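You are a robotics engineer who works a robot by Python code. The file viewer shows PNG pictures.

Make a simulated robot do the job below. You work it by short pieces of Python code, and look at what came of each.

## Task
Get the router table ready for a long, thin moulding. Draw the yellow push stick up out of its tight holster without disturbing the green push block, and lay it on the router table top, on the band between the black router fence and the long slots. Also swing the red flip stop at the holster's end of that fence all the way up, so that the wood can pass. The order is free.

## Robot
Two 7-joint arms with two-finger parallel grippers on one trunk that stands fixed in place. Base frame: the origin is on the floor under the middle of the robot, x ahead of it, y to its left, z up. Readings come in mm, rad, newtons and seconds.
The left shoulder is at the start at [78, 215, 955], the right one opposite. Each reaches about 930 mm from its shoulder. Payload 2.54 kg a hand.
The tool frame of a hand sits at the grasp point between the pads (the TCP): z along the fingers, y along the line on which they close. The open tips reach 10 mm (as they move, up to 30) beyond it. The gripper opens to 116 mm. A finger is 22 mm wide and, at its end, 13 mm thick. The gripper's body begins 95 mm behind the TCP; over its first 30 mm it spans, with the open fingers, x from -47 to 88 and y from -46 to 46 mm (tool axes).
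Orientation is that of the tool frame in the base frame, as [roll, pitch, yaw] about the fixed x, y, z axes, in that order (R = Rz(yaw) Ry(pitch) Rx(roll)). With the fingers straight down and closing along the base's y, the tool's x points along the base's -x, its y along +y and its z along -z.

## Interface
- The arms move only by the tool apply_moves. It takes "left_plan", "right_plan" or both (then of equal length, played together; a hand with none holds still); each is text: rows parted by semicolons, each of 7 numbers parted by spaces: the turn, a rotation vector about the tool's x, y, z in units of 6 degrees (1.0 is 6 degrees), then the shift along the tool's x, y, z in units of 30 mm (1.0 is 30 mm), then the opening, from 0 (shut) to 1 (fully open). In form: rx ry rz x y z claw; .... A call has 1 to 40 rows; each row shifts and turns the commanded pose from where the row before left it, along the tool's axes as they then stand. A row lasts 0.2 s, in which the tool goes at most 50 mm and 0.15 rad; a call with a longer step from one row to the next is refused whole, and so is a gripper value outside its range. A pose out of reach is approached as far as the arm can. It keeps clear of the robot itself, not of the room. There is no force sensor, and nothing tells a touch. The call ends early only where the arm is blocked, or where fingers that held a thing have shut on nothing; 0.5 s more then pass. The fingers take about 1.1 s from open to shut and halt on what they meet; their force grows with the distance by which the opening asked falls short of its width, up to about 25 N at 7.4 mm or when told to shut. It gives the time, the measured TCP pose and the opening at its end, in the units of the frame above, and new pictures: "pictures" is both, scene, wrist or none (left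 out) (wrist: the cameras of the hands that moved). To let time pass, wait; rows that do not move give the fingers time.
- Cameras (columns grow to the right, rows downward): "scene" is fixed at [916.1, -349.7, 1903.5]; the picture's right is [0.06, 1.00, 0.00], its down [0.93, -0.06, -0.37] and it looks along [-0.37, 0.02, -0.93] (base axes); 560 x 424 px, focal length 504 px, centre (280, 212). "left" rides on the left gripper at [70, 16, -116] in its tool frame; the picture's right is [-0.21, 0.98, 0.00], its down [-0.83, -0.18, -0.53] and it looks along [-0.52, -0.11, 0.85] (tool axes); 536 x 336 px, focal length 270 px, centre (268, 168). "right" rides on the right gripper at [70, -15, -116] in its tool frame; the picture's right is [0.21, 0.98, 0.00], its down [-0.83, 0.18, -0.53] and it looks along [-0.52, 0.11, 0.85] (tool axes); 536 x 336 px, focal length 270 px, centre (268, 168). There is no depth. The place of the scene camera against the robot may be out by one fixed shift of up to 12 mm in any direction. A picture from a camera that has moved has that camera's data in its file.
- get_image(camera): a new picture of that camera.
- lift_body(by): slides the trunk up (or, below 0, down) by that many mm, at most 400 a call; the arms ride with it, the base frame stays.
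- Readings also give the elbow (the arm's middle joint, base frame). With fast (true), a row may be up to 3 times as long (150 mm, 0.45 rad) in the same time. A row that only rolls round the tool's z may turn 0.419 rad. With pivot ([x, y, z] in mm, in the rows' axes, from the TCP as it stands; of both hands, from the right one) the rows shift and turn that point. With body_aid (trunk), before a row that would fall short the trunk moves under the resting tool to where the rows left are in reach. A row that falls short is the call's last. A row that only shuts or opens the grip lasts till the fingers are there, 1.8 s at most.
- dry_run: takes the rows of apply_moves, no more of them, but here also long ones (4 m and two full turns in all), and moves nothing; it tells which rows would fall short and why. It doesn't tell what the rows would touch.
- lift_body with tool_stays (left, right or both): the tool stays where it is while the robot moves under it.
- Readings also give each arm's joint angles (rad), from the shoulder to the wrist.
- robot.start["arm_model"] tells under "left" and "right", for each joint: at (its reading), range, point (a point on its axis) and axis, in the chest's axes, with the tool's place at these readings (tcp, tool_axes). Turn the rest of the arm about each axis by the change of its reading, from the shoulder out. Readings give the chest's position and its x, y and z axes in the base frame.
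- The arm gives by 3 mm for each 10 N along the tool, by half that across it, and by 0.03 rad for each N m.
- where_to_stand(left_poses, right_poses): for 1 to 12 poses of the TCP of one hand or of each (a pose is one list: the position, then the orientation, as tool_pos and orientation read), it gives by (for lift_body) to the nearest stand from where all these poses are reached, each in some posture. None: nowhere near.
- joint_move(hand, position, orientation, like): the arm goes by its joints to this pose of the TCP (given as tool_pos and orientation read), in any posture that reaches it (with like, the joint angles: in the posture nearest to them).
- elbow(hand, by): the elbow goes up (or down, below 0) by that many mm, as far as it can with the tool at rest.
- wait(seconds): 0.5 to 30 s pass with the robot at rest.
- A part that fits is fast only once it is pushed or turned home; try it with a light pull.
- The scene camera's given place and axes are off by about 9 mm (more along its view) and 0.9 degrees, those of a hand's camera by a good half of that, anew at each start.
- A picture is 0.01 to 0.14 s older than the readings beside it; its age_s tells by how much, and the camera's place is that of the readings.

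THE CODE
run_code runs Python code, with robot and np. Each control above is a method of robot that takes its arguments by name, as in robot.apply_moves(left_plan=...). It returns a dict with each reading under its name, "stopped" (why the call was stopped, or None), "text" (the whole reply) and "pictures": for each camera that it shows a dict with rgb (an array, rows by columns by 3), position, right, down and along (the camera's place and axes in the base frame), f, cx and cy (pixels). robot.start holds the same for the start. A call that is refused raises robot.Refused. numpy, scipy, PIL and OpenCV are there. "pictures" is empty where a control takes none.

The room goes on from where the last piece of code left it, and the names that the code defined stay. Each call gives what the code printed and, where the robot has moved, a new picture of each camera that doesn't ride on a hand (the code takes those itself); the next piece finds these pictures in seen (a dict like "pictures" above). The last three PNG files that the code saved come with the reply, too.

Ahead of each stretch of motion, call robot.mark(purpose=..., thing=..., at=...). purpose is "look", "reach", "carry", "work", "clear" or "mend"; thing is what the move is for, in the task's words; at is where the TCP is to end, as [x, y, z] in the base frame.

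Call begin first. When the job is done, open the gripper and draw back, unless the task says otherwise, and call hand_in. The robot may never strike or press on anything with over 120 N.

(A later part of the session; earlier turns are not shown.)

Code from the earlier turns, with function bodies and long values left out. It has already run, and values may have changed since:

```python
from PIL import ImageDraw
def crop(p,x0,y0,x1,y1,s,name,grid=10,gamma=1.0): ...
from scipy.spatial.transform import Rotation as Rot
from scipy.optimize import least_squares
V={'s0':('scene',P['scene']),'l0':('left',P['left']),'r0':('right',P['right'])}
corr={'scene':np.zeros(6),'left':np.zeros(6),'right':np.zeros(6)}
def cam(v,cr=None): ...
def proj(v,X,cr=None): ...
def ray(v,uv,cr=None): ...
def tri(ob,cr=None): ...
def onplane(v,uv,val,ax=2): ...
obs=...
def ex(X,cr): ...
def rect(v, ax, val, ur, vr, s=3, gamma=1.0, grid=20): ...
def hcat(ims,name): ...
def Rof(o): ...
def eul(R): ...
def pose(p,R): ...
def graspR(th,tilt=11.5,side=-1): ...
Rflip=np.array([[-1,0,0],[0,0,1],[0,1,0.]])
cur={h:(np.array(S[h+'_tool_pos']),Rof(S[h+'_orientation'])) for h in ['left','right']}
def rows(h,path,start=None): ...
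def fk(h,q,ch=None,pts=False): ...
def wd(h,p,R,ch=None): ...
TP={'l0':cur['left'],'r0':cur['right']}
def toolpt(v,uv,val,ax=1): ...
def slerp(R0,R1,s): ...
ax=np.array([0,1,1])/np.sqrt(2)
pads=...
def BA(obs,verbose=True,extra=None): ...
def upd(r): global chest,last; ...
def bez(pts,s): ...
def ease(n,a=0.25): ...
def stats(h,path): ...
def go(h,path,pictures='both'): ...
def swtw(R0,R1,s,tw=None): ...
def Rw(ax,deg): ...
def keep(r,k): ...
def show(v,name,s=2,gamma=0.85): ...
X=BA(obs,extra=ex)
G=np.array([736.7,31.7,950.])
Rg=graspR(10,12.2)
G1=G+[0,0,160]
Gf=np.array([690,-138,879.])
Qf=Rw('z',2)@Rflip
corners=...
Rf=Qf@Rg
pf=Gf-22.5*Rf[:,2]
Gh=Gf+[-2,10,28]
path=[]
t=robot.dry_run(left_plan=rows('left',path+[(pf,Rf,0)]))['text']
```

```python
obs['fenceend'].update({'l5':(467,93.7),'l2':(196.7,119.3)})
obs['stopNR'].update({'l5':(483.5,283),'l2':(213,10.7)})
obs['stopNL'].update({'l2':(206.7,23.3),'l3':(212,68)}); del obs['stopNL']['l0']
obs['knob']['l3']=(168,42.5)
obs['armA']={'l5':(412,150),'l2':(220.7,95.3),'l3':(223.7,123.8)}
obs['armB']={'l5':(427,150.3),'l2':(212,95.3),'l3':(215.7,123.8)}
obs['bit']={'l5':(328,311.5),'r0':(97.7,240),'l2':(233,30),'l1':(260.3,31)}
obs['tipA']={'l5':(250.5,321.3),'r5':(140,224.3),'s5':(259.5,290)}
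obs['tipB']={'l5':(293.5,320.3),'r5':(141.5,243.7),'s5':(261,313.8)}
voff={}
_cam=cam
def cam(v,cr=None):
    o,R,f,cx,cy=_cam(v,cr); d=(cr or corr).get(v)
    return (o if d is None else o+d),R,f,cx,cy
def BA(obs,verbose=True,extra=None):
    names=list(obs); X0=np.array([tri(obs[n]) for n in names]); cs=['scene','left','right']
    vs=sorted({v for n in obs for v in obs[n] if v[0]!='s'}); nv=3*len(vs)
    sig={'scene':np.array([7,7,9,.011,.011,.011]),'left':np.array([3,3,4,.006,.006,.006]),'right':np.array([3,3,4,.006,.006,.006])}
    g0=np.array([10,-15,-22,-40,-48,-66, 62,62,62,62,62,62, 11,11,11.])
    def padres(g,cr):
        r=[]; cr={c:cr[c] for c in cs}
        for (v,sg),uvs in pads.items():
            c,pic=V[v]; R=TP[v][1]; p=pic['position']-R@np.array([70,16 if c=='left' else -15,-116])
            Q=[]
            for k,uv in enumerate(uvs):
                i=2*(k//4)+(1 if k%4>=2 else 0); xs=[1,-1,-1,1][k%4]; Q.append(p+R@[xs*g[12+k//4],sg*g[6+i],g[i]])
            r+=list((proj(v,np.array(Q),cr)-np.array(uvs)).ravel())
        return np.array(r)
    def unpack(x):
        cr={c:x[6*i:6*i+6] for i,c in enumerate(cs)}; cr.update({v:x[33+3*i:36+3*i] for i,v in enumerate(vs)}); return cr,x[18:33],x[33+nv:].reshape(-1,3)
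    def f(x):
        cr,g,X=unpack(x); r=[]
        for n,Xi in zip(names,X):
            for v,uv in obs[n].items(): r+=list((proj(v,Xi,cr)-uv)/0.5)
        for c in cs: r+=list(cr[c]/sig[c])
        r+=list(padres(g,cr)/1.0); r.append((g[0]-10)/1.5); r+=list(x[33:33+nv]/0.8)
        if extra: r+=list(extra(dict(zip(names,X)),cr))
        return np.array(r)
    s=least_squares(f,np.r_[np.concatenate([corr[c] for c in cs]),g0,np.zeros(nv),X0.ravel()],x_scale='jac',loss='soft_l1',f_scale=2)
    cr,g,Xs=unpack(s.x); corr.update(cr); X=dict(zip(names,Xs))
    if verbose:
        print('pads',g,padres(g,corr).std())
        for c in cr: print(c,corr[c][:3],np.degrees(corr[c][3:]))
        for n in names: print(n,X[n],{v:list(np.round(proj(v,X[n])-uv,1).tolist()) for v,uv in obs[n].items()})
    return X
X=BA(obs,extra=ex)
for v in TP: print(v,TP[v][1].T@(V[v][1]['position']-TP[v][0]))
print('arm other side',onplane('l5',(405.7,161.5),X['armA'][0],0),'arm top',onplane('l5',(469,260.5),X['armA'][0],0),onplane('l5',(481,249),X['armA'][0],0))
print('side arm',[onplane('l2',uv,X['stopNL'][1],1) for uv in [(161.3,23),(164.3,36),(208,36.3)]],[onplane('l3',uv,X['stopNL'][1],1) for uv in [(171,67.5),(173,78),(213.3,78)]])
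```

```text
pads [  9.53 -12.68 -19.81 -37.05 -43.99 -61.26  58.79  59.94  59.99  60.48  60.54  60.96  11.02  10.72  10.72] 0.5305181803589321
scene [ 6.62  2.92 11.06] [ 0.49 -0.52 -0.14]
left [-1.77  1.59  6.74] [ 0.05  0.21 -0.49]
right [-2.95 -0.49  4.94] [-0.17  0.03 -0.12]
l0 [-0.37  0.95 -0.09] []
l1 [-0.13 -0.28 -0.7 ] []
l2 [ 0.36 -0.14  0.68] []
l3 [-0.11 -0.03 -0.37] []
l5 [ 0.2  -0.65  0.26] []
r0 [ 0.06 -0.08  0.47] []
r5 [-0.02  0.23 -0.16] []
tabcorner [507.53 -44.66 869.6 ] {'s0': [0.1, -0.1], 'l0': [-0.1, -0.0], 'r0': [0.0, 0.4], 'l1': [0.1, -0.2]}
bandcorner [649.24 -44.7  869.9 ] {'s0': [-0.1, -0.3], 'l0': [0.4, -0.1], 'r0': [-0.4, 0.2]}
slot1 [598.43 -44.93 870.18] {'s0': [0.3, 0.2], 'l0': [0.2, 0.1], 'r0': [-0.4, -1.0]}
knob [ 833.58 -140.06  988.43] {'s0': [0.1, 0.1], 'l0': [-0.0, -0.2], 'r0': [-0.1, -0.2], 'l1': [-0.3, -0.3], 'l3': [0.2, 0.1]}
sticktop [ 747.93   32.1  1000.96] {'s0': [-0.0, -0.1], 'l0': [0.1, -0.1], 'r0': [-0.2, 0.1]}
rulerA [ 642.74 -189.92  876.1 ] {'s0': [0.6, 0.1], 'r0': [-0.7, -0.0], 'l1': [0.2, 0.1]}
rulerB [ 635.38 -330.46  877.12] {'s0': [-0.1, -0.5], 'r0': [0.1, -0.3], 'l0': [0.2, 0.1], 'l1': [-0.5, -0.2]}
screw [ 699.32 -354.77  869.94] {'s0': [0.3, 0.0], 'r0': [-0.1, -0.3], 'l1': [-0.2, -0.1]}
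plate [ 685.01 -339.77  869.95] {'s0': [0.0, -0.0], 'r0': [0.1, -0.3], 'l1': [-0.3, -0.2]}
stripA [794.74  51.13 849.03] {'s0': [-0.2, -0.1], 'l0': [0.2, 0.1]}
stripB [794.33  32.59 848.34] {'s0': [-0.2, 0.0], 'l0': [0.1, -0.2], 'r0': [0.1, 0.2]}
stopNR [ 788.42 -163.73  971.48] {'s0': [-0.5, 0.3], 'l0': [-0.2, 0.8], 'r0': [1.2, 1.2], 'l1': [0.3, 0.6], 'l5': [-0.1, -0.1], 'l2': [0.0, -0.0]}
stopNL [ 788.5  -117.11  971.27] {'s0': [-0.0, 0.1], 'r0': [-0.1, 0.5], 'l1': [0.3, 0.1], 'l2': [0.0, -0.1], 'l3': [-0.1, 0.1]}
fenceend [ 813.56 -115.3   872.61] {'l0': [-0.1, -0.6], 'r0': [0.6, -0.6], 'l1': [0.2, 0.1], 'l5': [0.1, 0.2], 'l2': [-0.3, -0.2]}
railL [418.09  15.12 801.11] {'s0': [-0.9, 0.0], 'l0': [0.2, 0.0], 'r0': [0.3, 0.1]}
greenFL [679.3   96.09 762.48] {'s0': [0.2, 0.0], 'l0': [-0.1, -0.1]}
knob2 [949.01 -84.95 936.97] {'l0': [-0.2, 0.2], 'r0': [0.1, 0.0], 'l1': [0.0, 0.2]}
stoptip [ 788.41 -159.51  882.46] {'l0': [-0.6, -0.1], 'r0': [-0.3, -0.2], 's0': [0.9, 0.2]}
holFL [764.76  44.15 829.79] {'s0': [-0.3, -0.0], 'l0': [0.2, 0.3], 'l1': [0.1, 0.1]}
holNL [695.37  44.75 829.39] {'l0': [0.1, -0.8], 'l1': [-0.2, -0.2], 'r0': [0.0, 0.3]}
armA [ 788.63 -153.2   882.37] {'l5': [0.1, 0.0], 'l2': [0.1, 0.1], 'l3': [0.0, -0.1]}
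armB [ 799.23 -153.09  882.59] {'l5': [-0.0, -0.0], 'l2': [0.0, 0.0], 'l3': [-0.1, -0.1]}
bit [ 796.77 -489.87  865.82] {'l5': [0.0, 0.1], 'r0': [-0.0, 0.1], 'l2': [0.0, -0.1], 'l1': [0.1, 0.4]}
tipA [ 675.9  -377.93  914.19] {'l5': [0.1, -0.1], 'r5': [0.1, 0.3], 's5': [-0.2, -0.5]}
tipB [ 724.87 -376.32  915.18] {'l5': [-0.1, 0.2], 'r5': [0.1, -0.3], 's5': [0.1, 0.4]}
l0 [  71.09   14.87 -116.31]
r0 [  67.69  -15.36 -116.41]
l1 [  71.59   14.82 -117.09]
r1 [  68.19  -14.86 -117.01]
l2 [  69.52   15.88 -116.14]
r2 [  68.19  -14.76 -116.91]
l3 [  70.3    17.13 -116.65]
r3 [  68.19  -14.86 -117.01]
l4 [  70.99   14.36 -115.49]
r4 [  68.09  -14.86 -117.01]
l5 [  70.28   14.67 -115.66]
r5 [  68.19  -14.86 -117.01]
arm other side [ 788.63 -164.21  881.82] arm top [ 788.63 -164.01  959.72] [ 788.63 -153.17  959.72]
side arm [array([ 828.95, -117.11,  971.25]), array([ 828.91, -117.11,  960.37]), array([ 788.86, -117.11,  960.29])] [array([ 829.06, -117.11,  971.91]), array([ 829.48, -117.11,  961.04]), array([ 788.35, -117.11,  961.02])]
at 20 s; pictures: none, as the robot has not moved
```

```python
Gf=np.array([690.5,-138,878.3]); pf=Gf-22.5*Rf[:,2]
p0,R0=cur['left']
path=[(bez([p0,[pf[0],pf[1],pf[2]+10],pf],s),Rf,0) for s in [0.06,0.2,0.38,0.57,0.74,0.87,0.96,1]]
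stats('left',path); t=robot.dry_run(left_plan=rows('left',path))['text']; print(t)
if t.startswith('every'):
    robot.mark(purpose='carry',thing='yellow push stick',at=[float(a) for a in pf])
    r=go('left',path); keep(r,6); show('l6','a.png'); crop(V['r6'][1],120,185,330,300,6,'b.png',grid=20); crop(V['s6'][1],240,220,480,380,5,'c.png',grid=20)
```

```text
rows 8 max step 6.4 max turn 0.0 max wrist 681.4
every row is in reach
t: 22.1
left_tool_pos: [688.7, -133.1, 902.8]
left_orientation: [3.138, 0.177, 1.815]
left_opening: 29.9
left_joint angles: [1.848, -0.274, -2.124, 0.478, -0.787, 1.401, 2.47]
left_elbow: [402.5, 104.9, 1127.2]
right_tool_pos: [349.5, -208.7, 1160.5]
right_orientation: [3.141, 0.0, -3.142]
right_opening: 116.0
right_joint angles: [-0.091, 2.4, 0.819, 1.869, -0.565, 1.766, -2.328]
right_elbow: [116.4, -439.8, 1313.1]
left joints allow a turn about the tool's z of: [5.411, -0.524]
trunk travel left (down, up): [-288.0, 1.0]
chest position: [48.4, 0.6, 1048.0]
chest axes: [[1.0, 0.0, 0.0], [0.0, 1.0, 0.0], [0.0, 0.0, 1.0]]
stopped None err [-0.84  1.11  2.34] [-0.09 -0.23 -0.17]
at 22 s; pictures: scene, a.png, b.png, c.png
```

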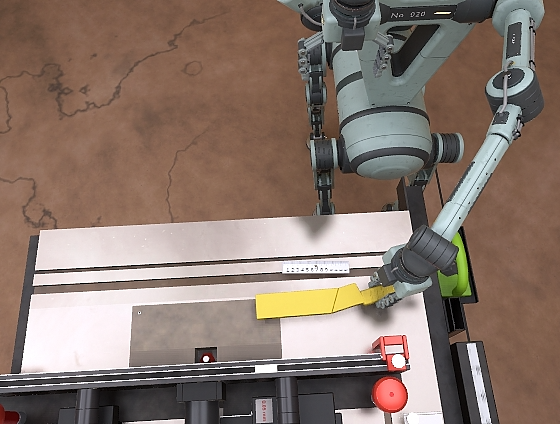

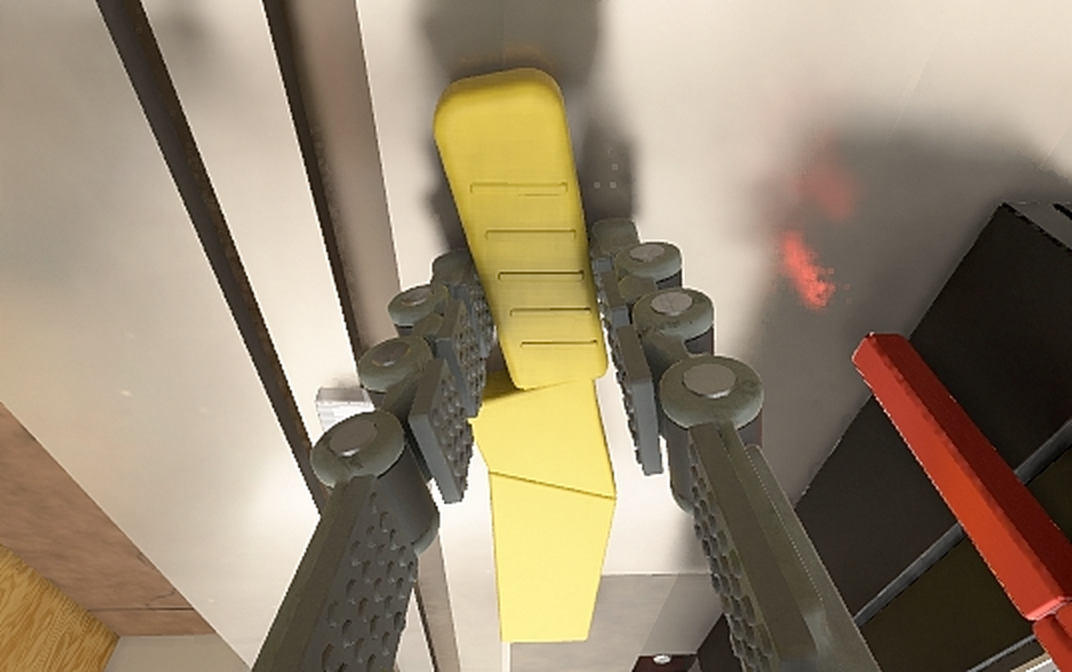

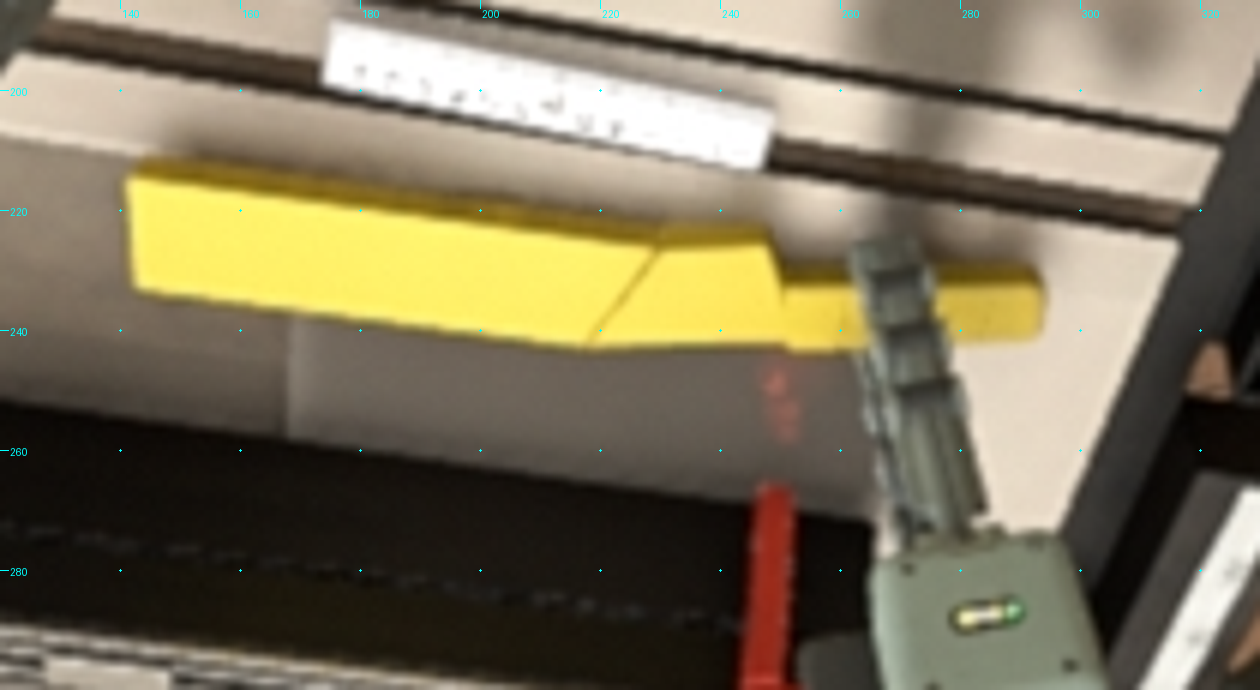

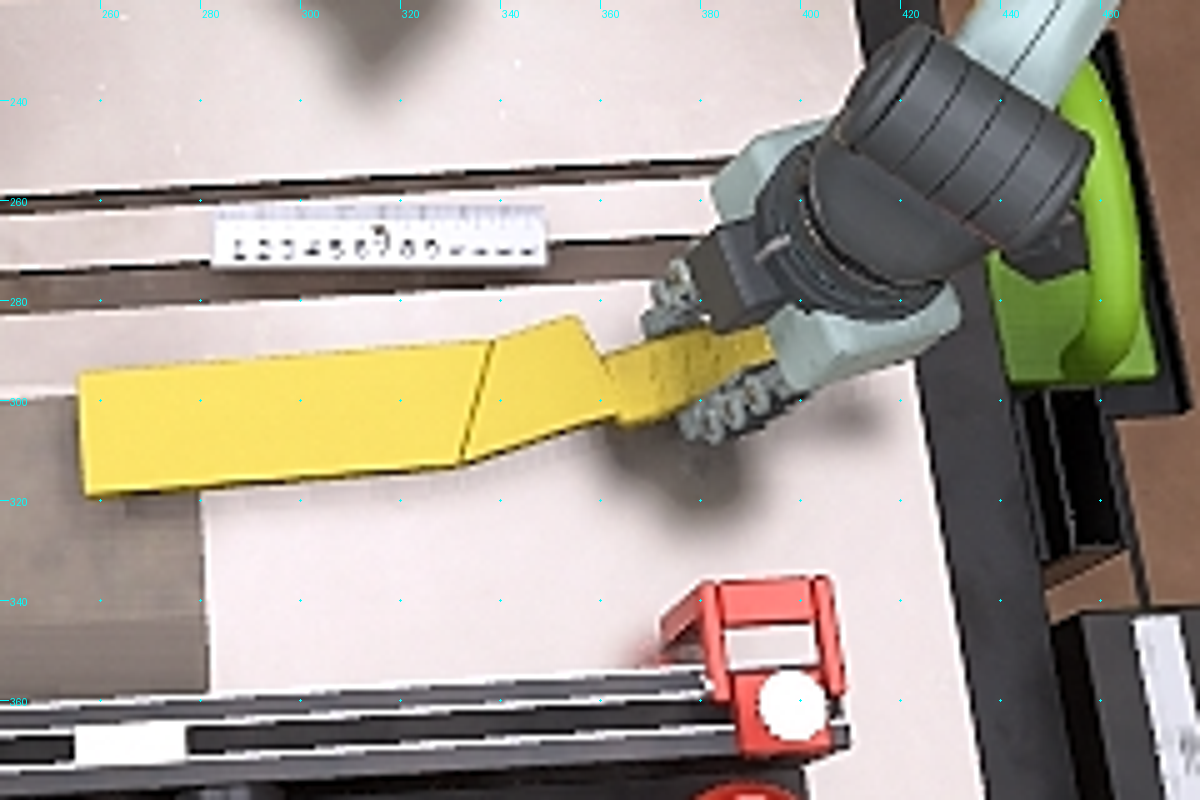

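```python
p0,R0=cur['left']
pe=np.array([610,20,1020.]); Re=Rw('z',25)@Rw('x',-38)@np.array([[0,1,0],[1,0,0],[0,0,-1.]]).T
path=[(p0,R0,0.42)]
for s in ease(12,0.3):
    path.append((bez([p0,p0+[-4,18,62],pe],s),slerp(R0,Re,s),0.42+0.58*np.clip((s-0.2)/0.6,0,1)))
stats('left',path); t=robot.dry_run(left_plan=rows('left',path))['text']; print(t,Re)
if t.startswith('every'):
    robot.mark(purpose='clear',thing='yellow push stick',at=[float(a) for a in pe])
    r=go('left',path); keep(r,7); show('l7','a.png'); show('r7','b.png'); rect('s7',2,884,(-520,120),(520,900),2,1.0,50).save('c.png')
```

```text
rows 13 max step 32.3 max turn 0.062 max wrist 681.7
every row is in reach [[-0.33  0.91  0.26]
 [ 0.71  0.42 -0.56]
 [-0.62  0.   -0.79]]
t: 25.7
left_tool_pos: [610.2, 20.9, 1018.8]
left_orientation: [3.142, 0.668, 2.007]
left_opening: 115.8
left_joint angles: [2.251, 0.607, -2.075, 1.642, -0.808, 0.834, 2.777]
left_elbow: [314.8, 402.2, 1227.9]
right_tool_pos: [349.6, -208.5, 1160.4]
right_orientation: [3.141, 0.0, -3.142]
right_opening: 116.0
right_joint angles: [-0.091, 2.4, 0.819, 1.869, -0.565, 1.765, -2.327]
right_elbow: [116.4, -439.8, 1313.1]
left joints allow a turn about the tool's z of: [5.934, -0.698]
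trunk travel left (down, up): [-288.0, 1.0]
chest position: [48.4, 0.8, 1048.0]
chest axes: [[1.0, 0.0, -0.0001], [0.0, 1.0, -0.0002], [0.0001, 0.0002, 1.0]]
stopped None err [ 0.2  0.9 -1.2] [-0.26 -0.1  -0.02]
at 26 s; pictures: scene, a.png, b.png, c.png
```

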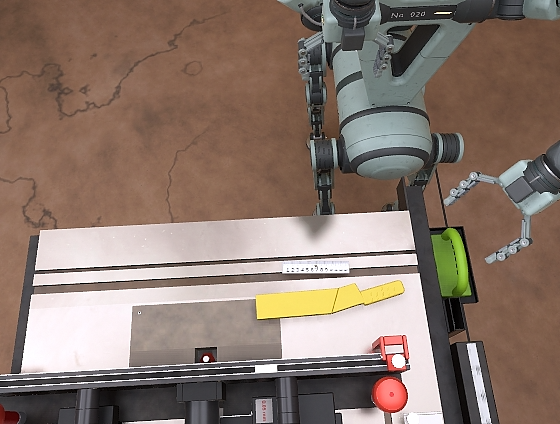

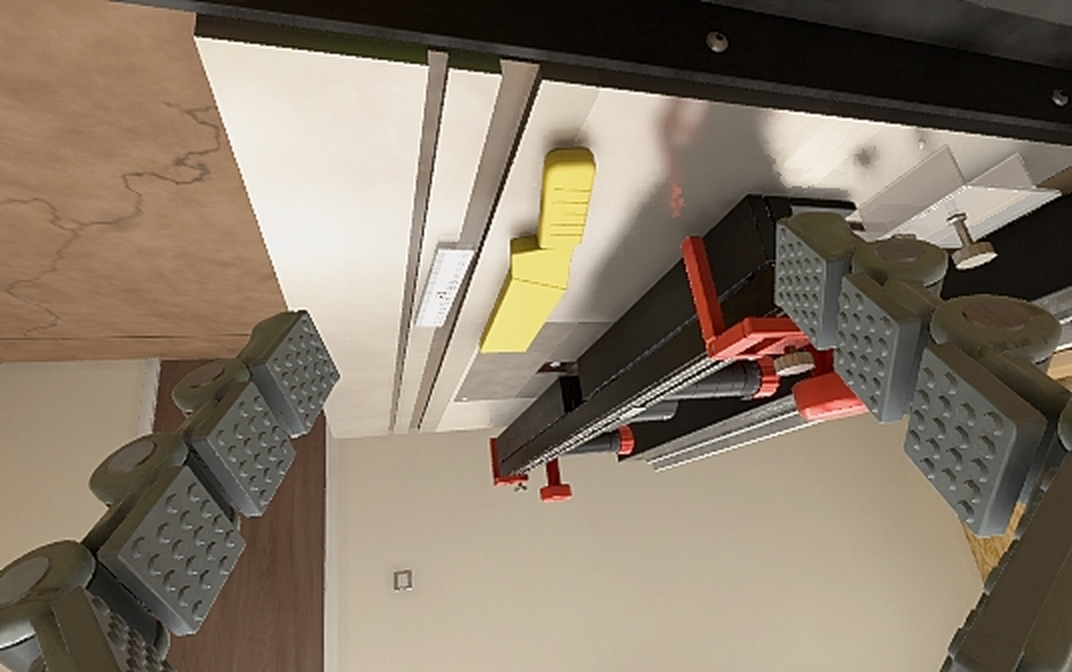

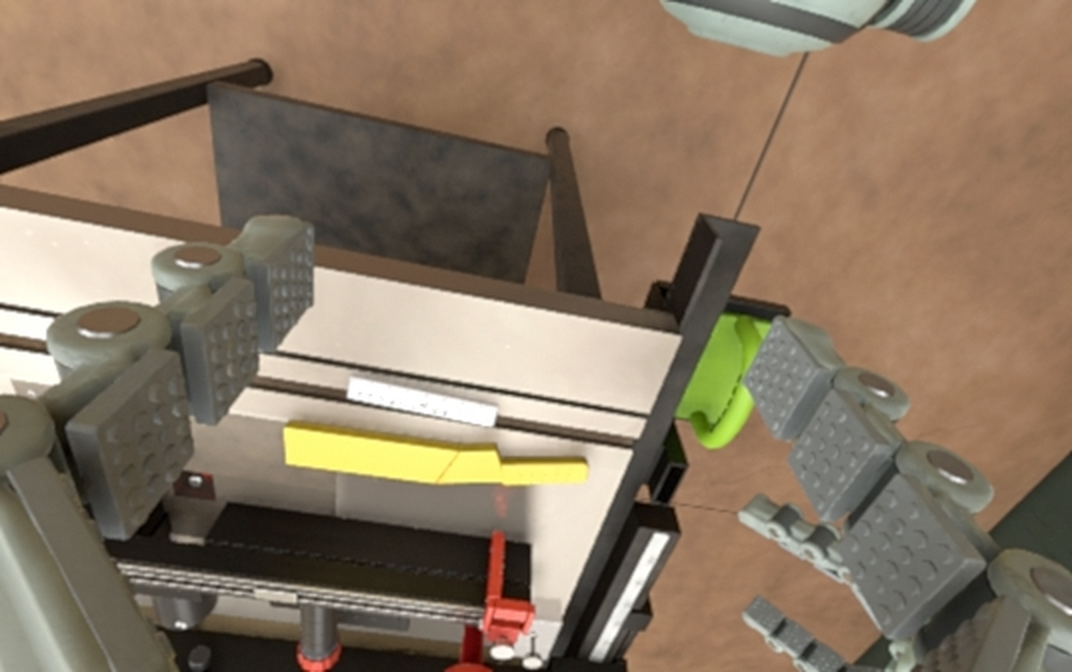

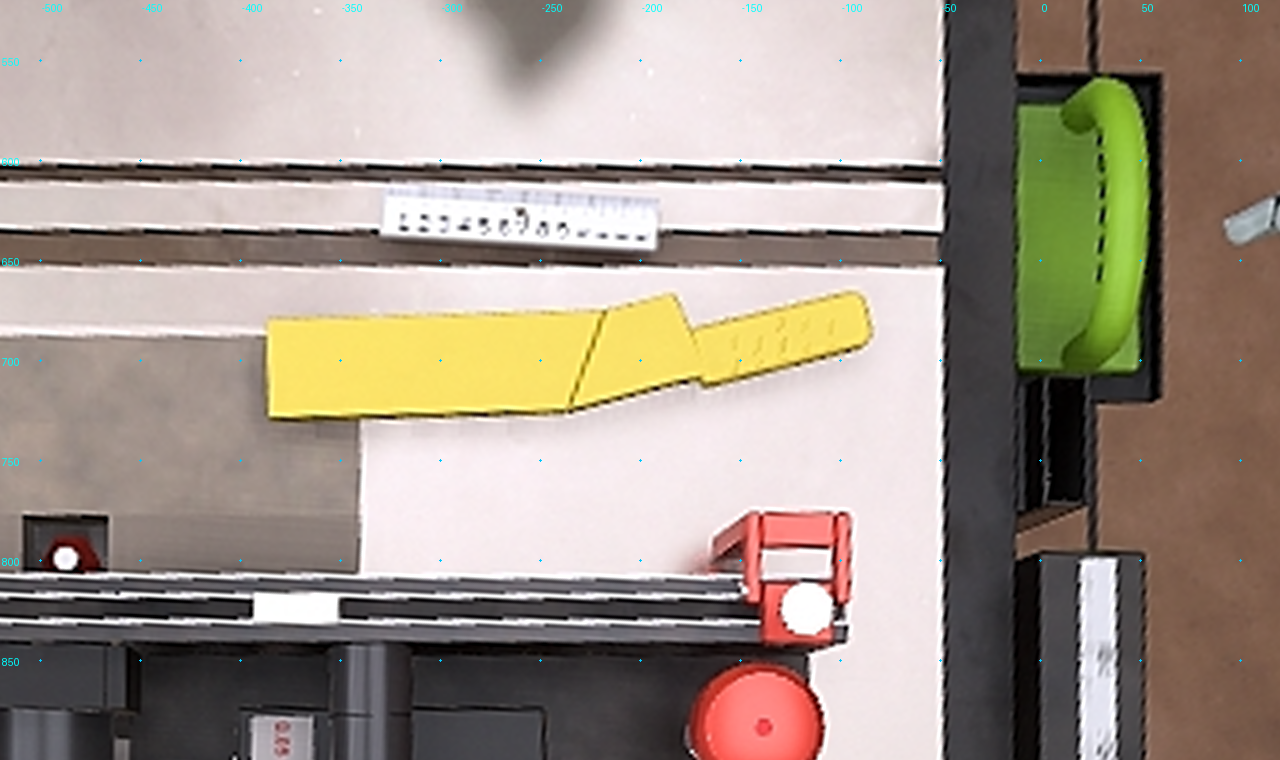

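```python
def pitchR(phi):
    f=np.radians(phi); z=np.array([np.cos(f),0,-np.sin(f)]); y=np.array([0,1.,0]); return np.array([np.cross(y,z),y,z]).T
Rs=pitchR(48); K=np.array([792.5,-158.7,900.]); H=np.array([823.5,-158.7,966.]); D=19
def arc(al,H=H,K=K): return H+Rw('y',al)@(K-H)
ps=K-D*Rs[:,2]; pre=ps-40*Rs[:,2]
p0,R0=cur['right']
path=[(bez([p0,p0+[140,25,-60],pre-80*Rs[:,2],pre],s),slerp(R0,Rs,s),1-0.68*s) for s in ease(17,0.3)]
stats('right',path)
t=robot.dry_run(right_plan=rows('right',path+[(ps,Rs,.3)]+[(arc(a)-D*Rs[:,2],Rs,.1) for a in range(20,170,20)]))['text']; print(t,[arc(a) for a in (45,90,135)])
if t.startswith('every'):
    robot.mark(purpose='reach',thing='red flip stop',at=[float(a) for a in ps])
    r=go('right',path); keep(r,8); show('r8','a.png'); show('l8','b.png'); crop(V['s8'][1],320,280,440,380,8,'c.png')
```

```text
rows 17 max step 45.3 max turn 0.062 max wrist 525.1
right hand would fall short: row 18, 25, 26 (row 18: joint 1, 2 at its end (1 is at the shoulder); short by 31.0 mm and 0.0 rad; another posture of the arm reaches the last pose; with body_aid the robot looks for a place from which the rows are in reach) [array([ 754.91, -158.7 ,  941.25]), array([ 757.5, -158.7,  997. ]), array([ 798.75, -158.7 , 1034.59])]
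at 26 s; pictures: scene
```

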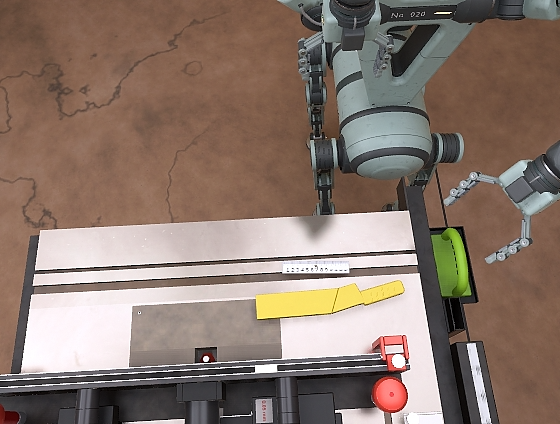

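```python
Rs=pitchR(38)@Rw('z',180); ps=K-D*Rs[:,2]; pre=ps-40*Rs[:,2]
p0,R0=cur['left']
path=[(bez([p0,p0+[25,-70,0],pre-60*Rs[:,2],pre],s),slerp(R0,Rs,s),1-0.68*min(1,s/0.7)) for s in ease(21,0.25)]
stats('left',path)
def hull(p,R,g):
    w=58*g+15
    Q=[[x,y,z] for x in(-12,12) for y in(-w-8,w+8) for z in (30,-70)]+[[x,y,z] for x in(-47,88) for y in(-46,46) for z in(-95,-140)]
    return np.array(Q)@R.T+p
for q,Q,g in path[::2]:
    C=hull(q,Q,g); print(q,Q[:,2],round(g,2),C[C[:,2].argmin()],C[C[:,0].argmax()],q-235*Q[:,2])
t=robot.dry_run(left_plan=rows('left',path+[(ps,Rs,.3)]+[(arc(a)-D*Rs[:,2],Rs,.1) for a in range(20,170,20)]))['text']; print(t,[round(wd('left',arc(a)-D*Rs[:,2],Rs)) for a in range(0,170,20)])
```

```text
rows 21 max step 18.1 max turn 0.15 max wrist 614.7
[ 610.46   18.73 1019.99] [ 0.26 -0.55 -0.79] 0.99 [540.96 -22.6  988.18] [ 695.53   26.87 1004.32] [ 549.43  148.71 1206.02]
[ 614.41    8.26 1019.59] [ 0.26 -0.51 -0.82] 0.95 [546.34 -24.4  981.94] [ 697.98   10.15 1008.12] [ 553.73  128.78 1211.99]
[ 623.79  -13.86 1017.  ] [ 0.27 -0.43 -0.86] 0.85 [561.35 -29.2  970.47] [ 702.3   -24.17 1011.72] [ 560.82   86.57 1219.91]
[ 638.64  -44.17 1010.38] [ 0.31 -0.31 -0.9 ] 0.73 [588.31 -38.41 957.97] [ 711.05  -45.86 1002.2 ] [ 566.87   29.04 1221.84]
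[ 655.74  -74.26 1000.77] [ 0.37 -0.2  -0.91] 0.61 [621.21 -51.37 948.68] [720.98 -86.88 996.94] [ 569.36  -27.01 1214.15]
[ 674.43 -102.33  988.86] [ 0.45 -0.11 -0.89] 0.48 [644.72 -87.89 938.28] [ 731.09 -123.11  986.2 ] [ 568.91  -77.46 1197.35]
[ 694.03 -126.56  975.33] [ 0.54 -0.03 -0.84] 0.36 [ 678.65 -102.94  928.69] [ 741.96 -152.24  971.62] [ 566.54 -118.51 1172.58]
[ 713.86 -145.15  960.89] [ 0.64  0.01 -0.77] 0.32 [ 710.42 -113.05  919.31] [ 755.67 -176.81  956.35] [ 563.55 -146.85 1141.53]
[ 731.88 -155.79  947.26] [ 0.73  0.02 -0.69] 0.32 [ 739.24 -117.13  912.29] [ 768.05 -193.51  940.94] [ 561.4  -159.43 1108.96]
[ 742.55 -158.51  939.02] [ 0.77  0.01 -0.63] 0.32 [ 756.61 -117.46  909.22] [ 774.89 -199.22  930.78] [ 560.84 -159.86 1088.03]
[ 746.01 -158.7   936.32] [ 0.79 -0.   -0.62] 0.32 [ 762.26 -117.14  908.4 ] [ 777.04 -117.14  927.31] [ 560.82 -158.7  1081.  ]
every row is in reach [636, 620, 609, 607, 612, 624, 642, 662, 683]
at 26 s; pictures: scene
```

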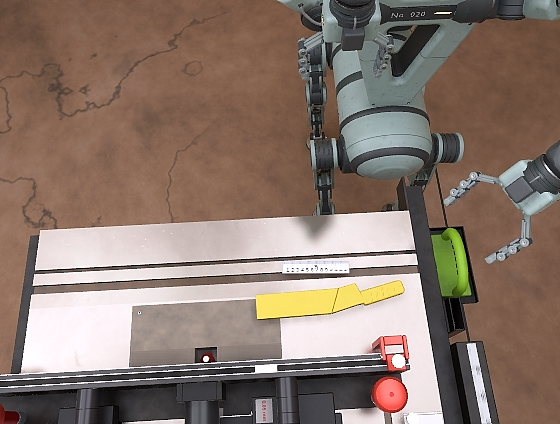

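```python
path=[(bez([p0,p0+[25,-70,0],pre-60*Rs[:,2],pre],s),slerp(R0,Rs,s),1-0.68*min(1,s/0.7)) for s in ease(22,0.25)]
stats('left',path)
robot.mark(purpose='reach',thing='red flip stop',at=[float(a) for a in ps])
r=go('left',path); keep(r,8)
def box(x0,x1,y0,y1,z0,z1):
    c=np.array([[x,y,z] for x in(x0,x1) for y in(y0,y1) for z in(z0,z1)],float)
    return [(c[i],c[j]) for i in range(8) for j in range(i) if bin(i^j).count('1')==1]
stopE=np.array(box(788.6,799.3,-164.2,-153.2,882.2,960)+box(788.5,829,-164,-157,960.5,971.5)+box(788.5,829,-124,-117,960.5,971.5)+box(788.5,804,-157,-124,960.5,971.5))
def over(v,al,H,x0,y0,x1,y1,s,off=(0,0,0),grid=20):
    im=crop(V[v][1],x0,y0,x1,y1,s,None,grid,0.8); d=ImageDraw.Draw(im)
    E=(proj(v,(stopE-H)@Rw('y',al).T+H+off)-[x0,y0])*s
    for a,b in E: d.line([tuple(a),tuple(b)],fill=(0,255,0))
    return im
over('l8',0,H,0,0,536,336,2,grid=50).save('a.png'); show('r8','b.png'); over('s8',0,H,320,280,440,380,8).save('c.png')
```

```text
rows 22 max step 17.2 max turn 0.143 max wrist 614.7
t: 30.5
left_tool_pos: [745.4, -158.0, 936.5]
left_orientation: [-3.137, -0.905, -0.006]
left_opening: 37.7
left_joint angles: [1.972, -0.213, -2.112, 1.094, -1.88, 0.998, 1.532]
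left_elbow: [394.2, 123.0, 1175.1]
right_tool_pos: [349.5, -208.8, 1160.3]
right_orientation: [3.141, 0.0, -3.142]
right_opening: 116.0
right_joint angles: [-0.091, 2.395, 0.815, 1.883, -0.571, 1.756, -2.323]
right_elbow: [116.5, -442.3, 1318.0]
left joints allow a turn about the tool's z of: [4.538, -1.571]
trunk travel left (down, up): [-288.0, 1.0]
chest position: [47.4, 0.2, 1052.2]
chest axes: [[1.0, 0.0, 0.0], [0.0, 1.0, 0.0001], [0.0, -0.0001, 1.0]]
stopped None err [-0.61  0.7   0.18] [ 0.16  0.15 -0.14]
at 30 s; pictures: scene, a.png, b.png, c.png
```

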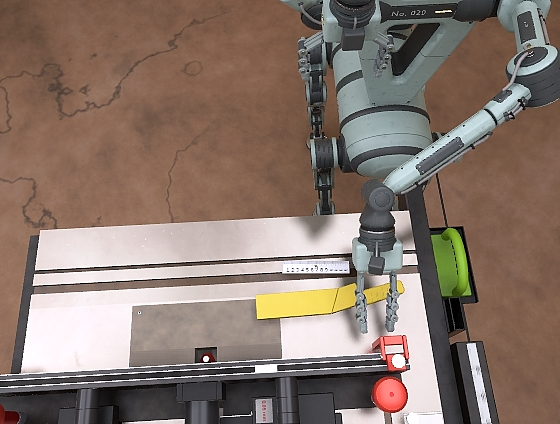

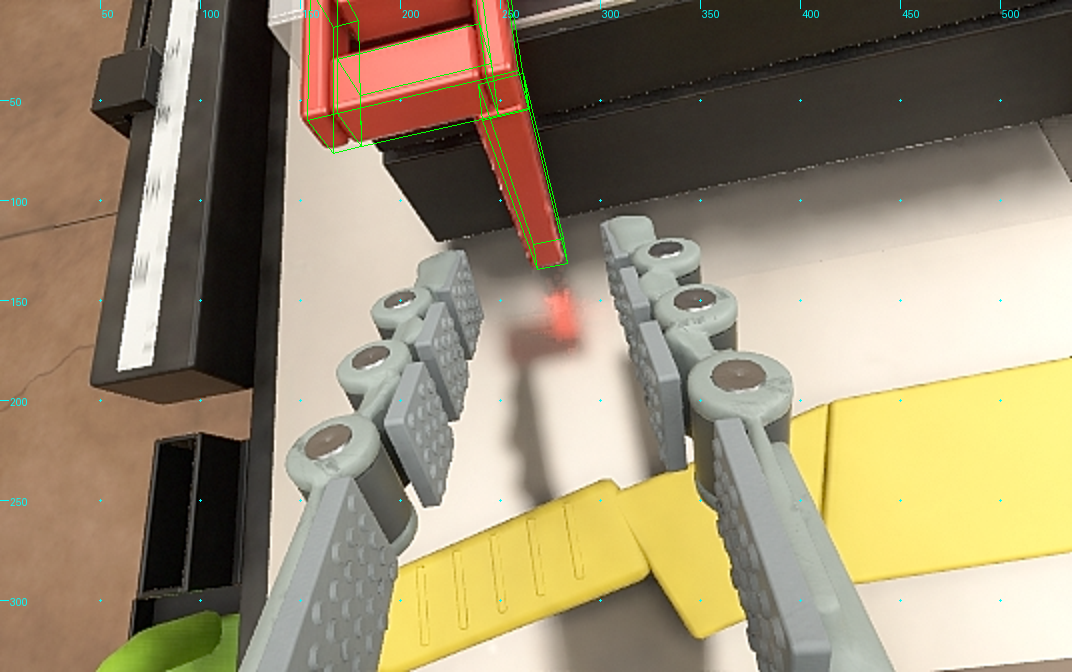

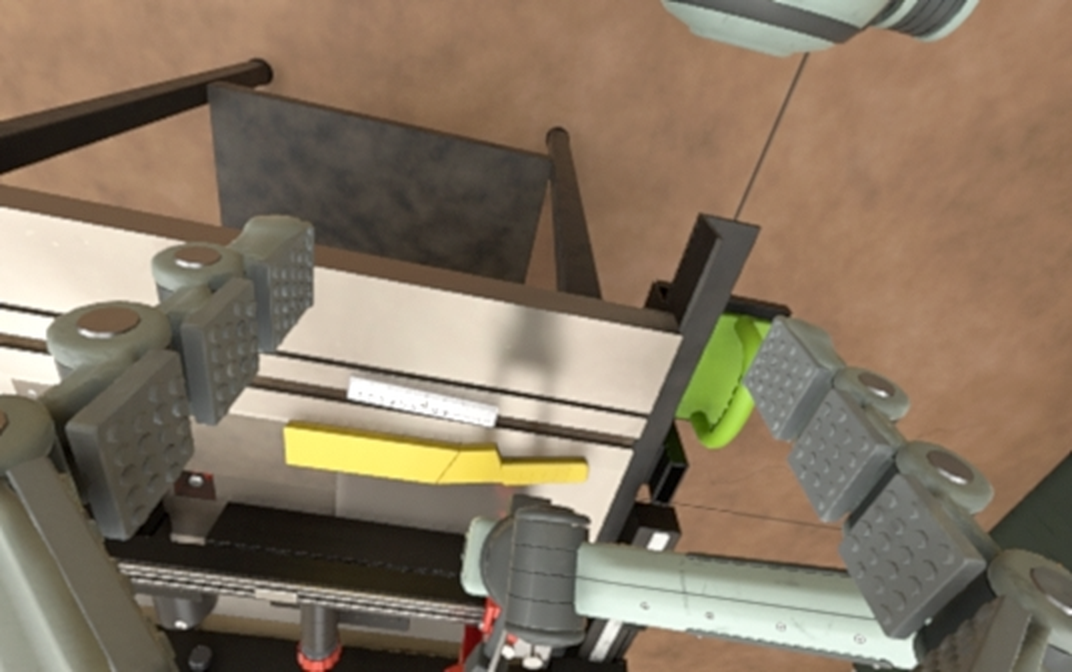

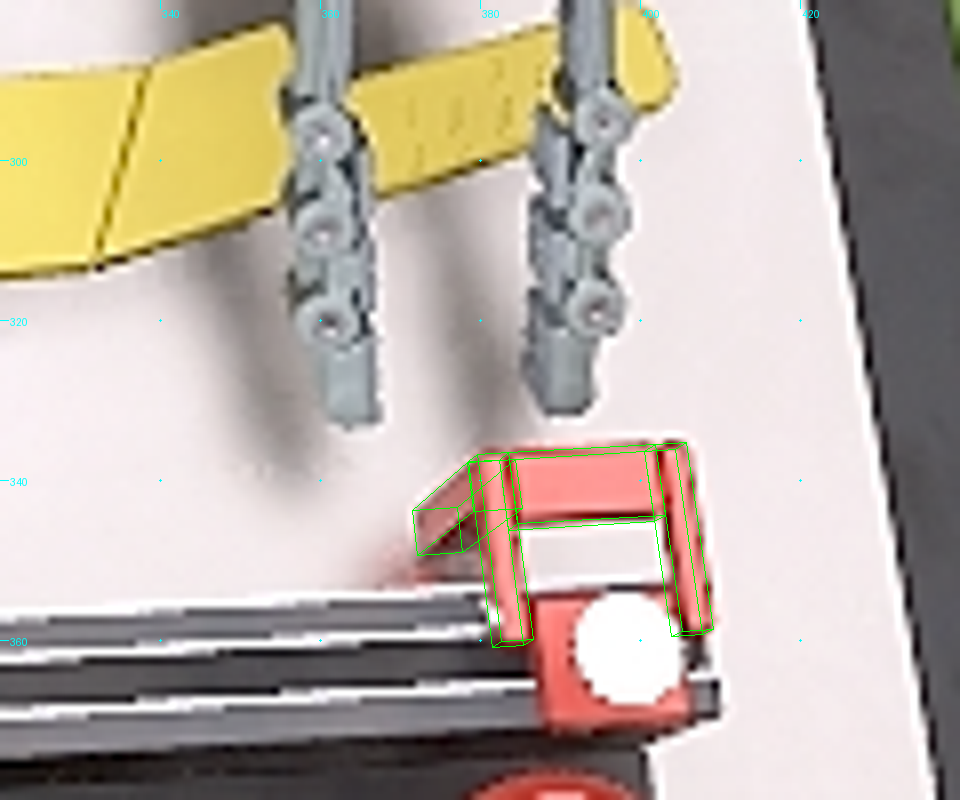

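```python
p0,R0=cur['left']; gp=0.06
path=[(p0+(ps-p0)*s,Rs,0.32-0.1*s) for s in ease(6,0.35)]+[(ps,Rs,gp)]
r=go('left',path); keep(r,9)
over('l9',0,H,0,0,536,336,2,grid=50).save('a.png'); over('s9',0,H,320,280,440,380,8).save('c.png')
```

```text
t: 33.1
left_tool_pos: [778.1, -158.1, 911.9]
left_orientation: [-3.14, -0.905, -0.003]
left_opening: 12.0
left_joint angles: [1.861, -0.246, -2.1, 0.925, -1.908, 0.965, 1.438]
left_elbow: [401.5, 114.0, 1137.3]
right_tool_pos: [349.7, -208.8, 1160.3]
right_orientation: [3.141, 0.0, -3.142]
right_opening: 116.0
right_joint angles: [-0.091, 2.396, 0.815, 1.881, -0.569, 1.758, -2.325]
right_elbow: [115.1, -441.4, 1315.3]
left joints allow a turn about the tool's z of: [4.363, -1.571]
trunk travel left (down, up): [-288.0, 1.0]
chest position: [47.6, 0.2, 1051.7]
chest axes: [[1.0, 0.0, -0.0002], [0.0, 1.0, 0.0001], [0.0002, -0.0001, 1.0]]
stopped None err [0.57 0.6  0.2 ] [ 0.06  0.15 -0.1 ]
at 33 s; pictures: scene, a.png, c.png
```

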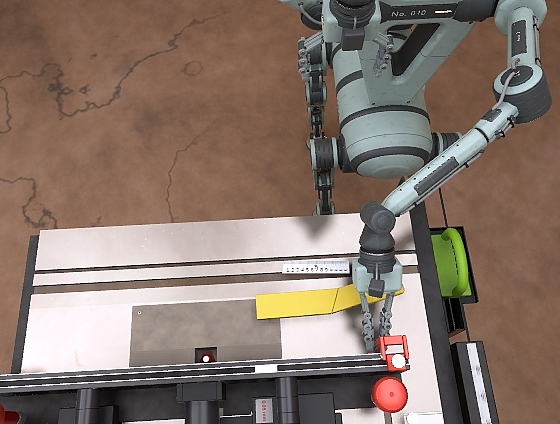

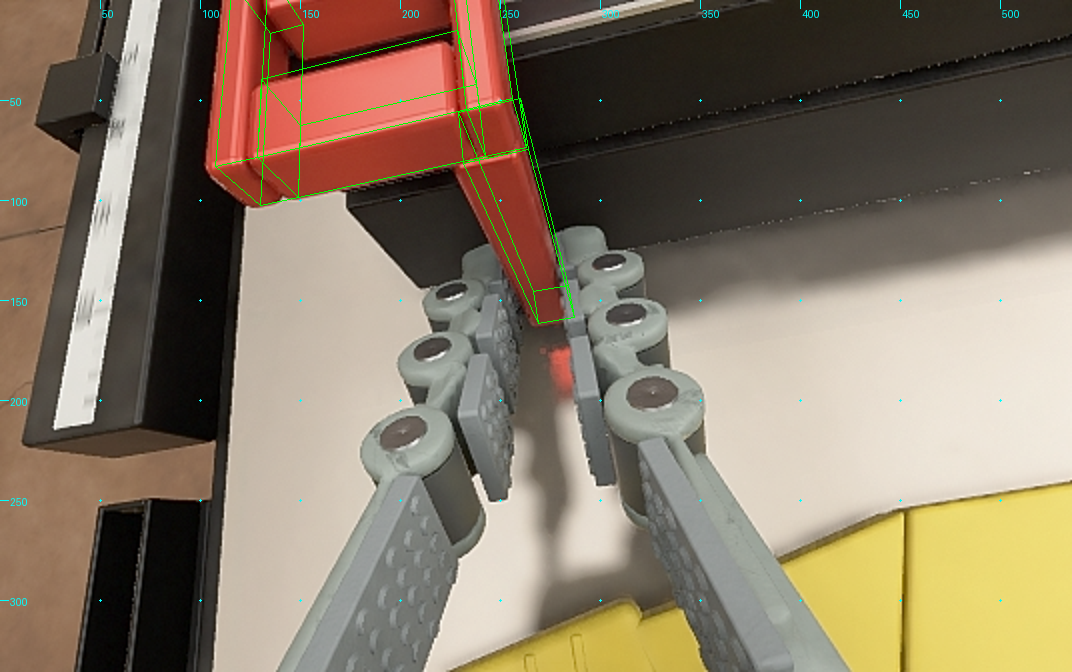

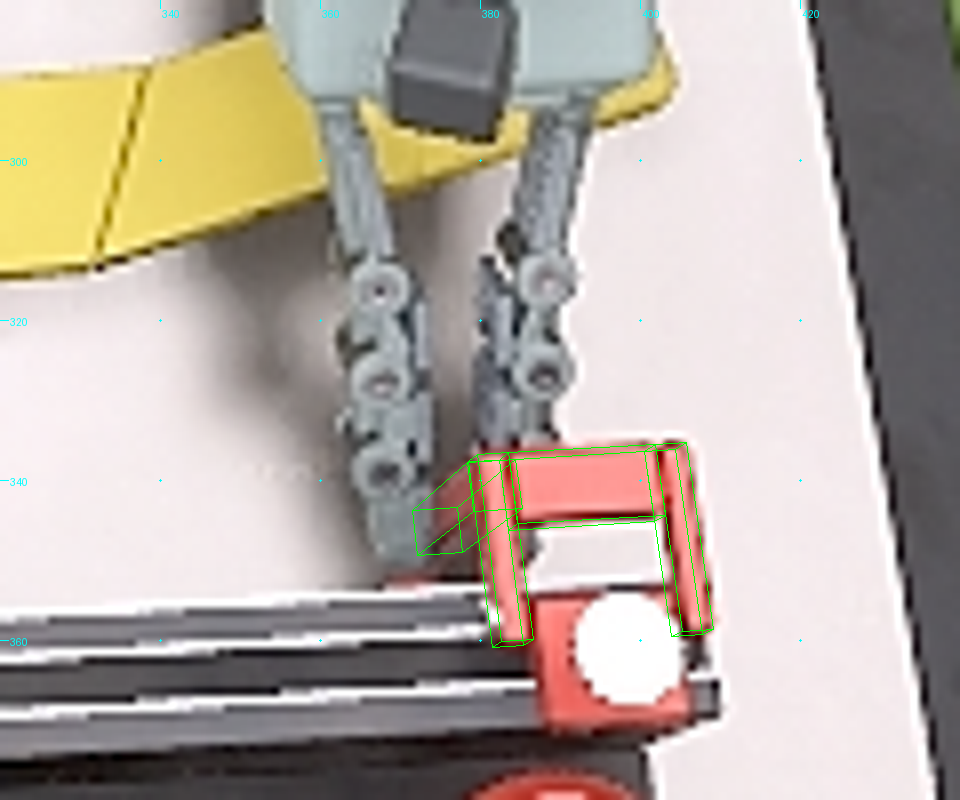

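```python
path=[(arc(45*s)-D*Rs[:,2],Rs,gp) for s in ease(9,0.3)]
robot.mark(purpose='work',thing='red flip stop',at=[float(a) for a in path[-1][0]])
r=go('left',path); keep(r,10)
over('l10',45,H,0,0,536,336,2,grid=50).save('a.png'); over('s10',45,H,320,280,440,380,8).save('c.png')
```

```text
t: 35.2
left_tool_pos: [737.1, -158.9, 950.3]
left_orientation: [3.141, -0.892, 0.0]
left_opening: 12.0
left_joint angles: [1.977, -0.187, -2.047, 1.114, -1.88, 1.051, 1.499]
left_elbow: [395.1, 130.2, 1178.9]
right_tool_pos: [349.7, -208.7, 1160.4]
right_orientation: [3.141, 0.0, -3.142]
right_opening: 116.0
right_joint angles: [-0.091, 2.396, 0.815, 1.881, -0.569, 1.758, -2.325]
right_elbow: [115.1, -441.4, 1315.3]
left joints allow a turn about the tool's z of: [4.538, -1.571]
trunk travel left (down, up): [-288.0, 1.0]
chest position: [47.5, 0.2, 1051.7]
chest axes: [[1.0, 0.0, -0.0002], [0.0, 1.0, 0.0001], [0.0002, -0.0001, 1.0]]
stopped None err [-2.84 -0.2  -2.65] [-0.02  0.89 -0.03]
at 35 s; pictures: scene, a.png, c.png
```

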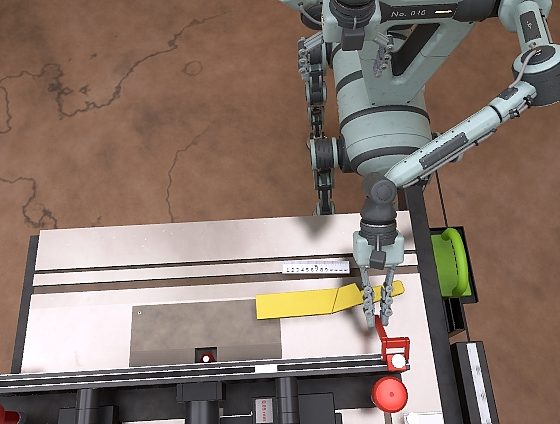

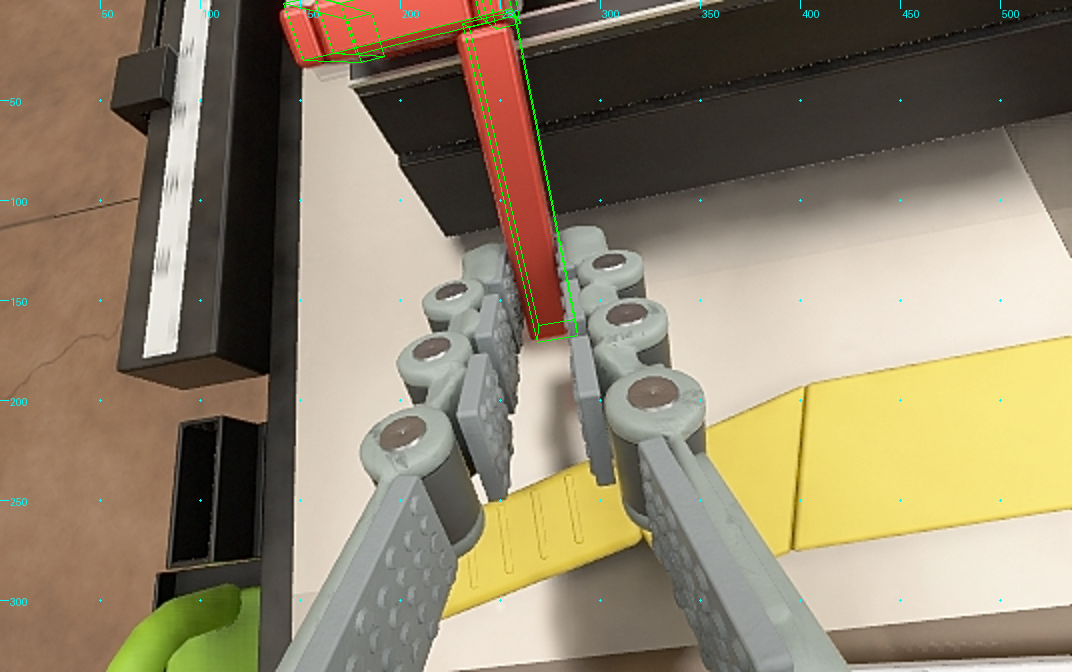

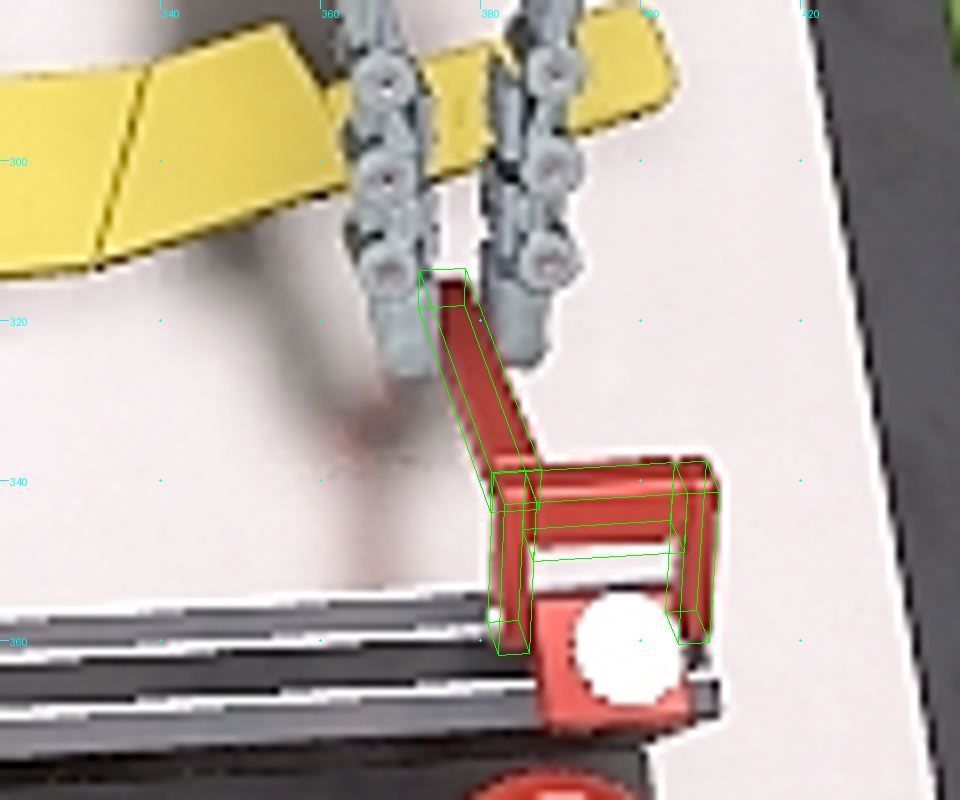

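```python
path=[(arc(45+42*s)-D*Rs[:,2],Rs,gp) for s in ease(8,0.3)]
robot.mark(purpose='work',thing='red flip stop',at=[float(a) for a in path[-1][0]])
r=go('left',path); keep(r,11)
over('l11',85,H,0,0,536,336,2,grid=50).save('a.png'); hcat([over('s11',85,H,355,290,425,380,9),crop(V['s11'][1],355,290,425,380,9,None)],'c.png')
```

```text
t: 37.2
left_tool_pos: [737.9, -157.6, 1007.6]
left_orientation: [-3.14, -0.902, 0.0]
left_opening: 12.0
left_joint angles: [2.039, -0.182, -1.986, 1.072, -1.824, 1.096, 1.405]
left_elbow: [386.6, 132.3, 1199.8]
right_tool_pos: [348.9, -208.5, 1160.6]
right_orientation: [3.141, 0.001, -3.142]
right_opening: 116.0
right_joint angles: [-0.091, 2.396, 0.815, 1.881, -0.569, 1.758, -2.325]
right_elbow: [115.1, -441.4, 1315.3]
left joints allow a turn about the tool's z of: [4.363, -1.571]
trunk travel left (down, up): [-288.0, 1.0]
chest position: [46.9, 0.4, 1051.7]
chest axes: [[1.0, 0.0, 0.0007], [0.0, 1.0, -0.0002], [-0.0007, 0.0002, 1.0]]
stopped None err [-3.1  1.1  2.4] [0.06 0.32 0.07]
at 37 s; pictures: scene, a.png, c.png
```

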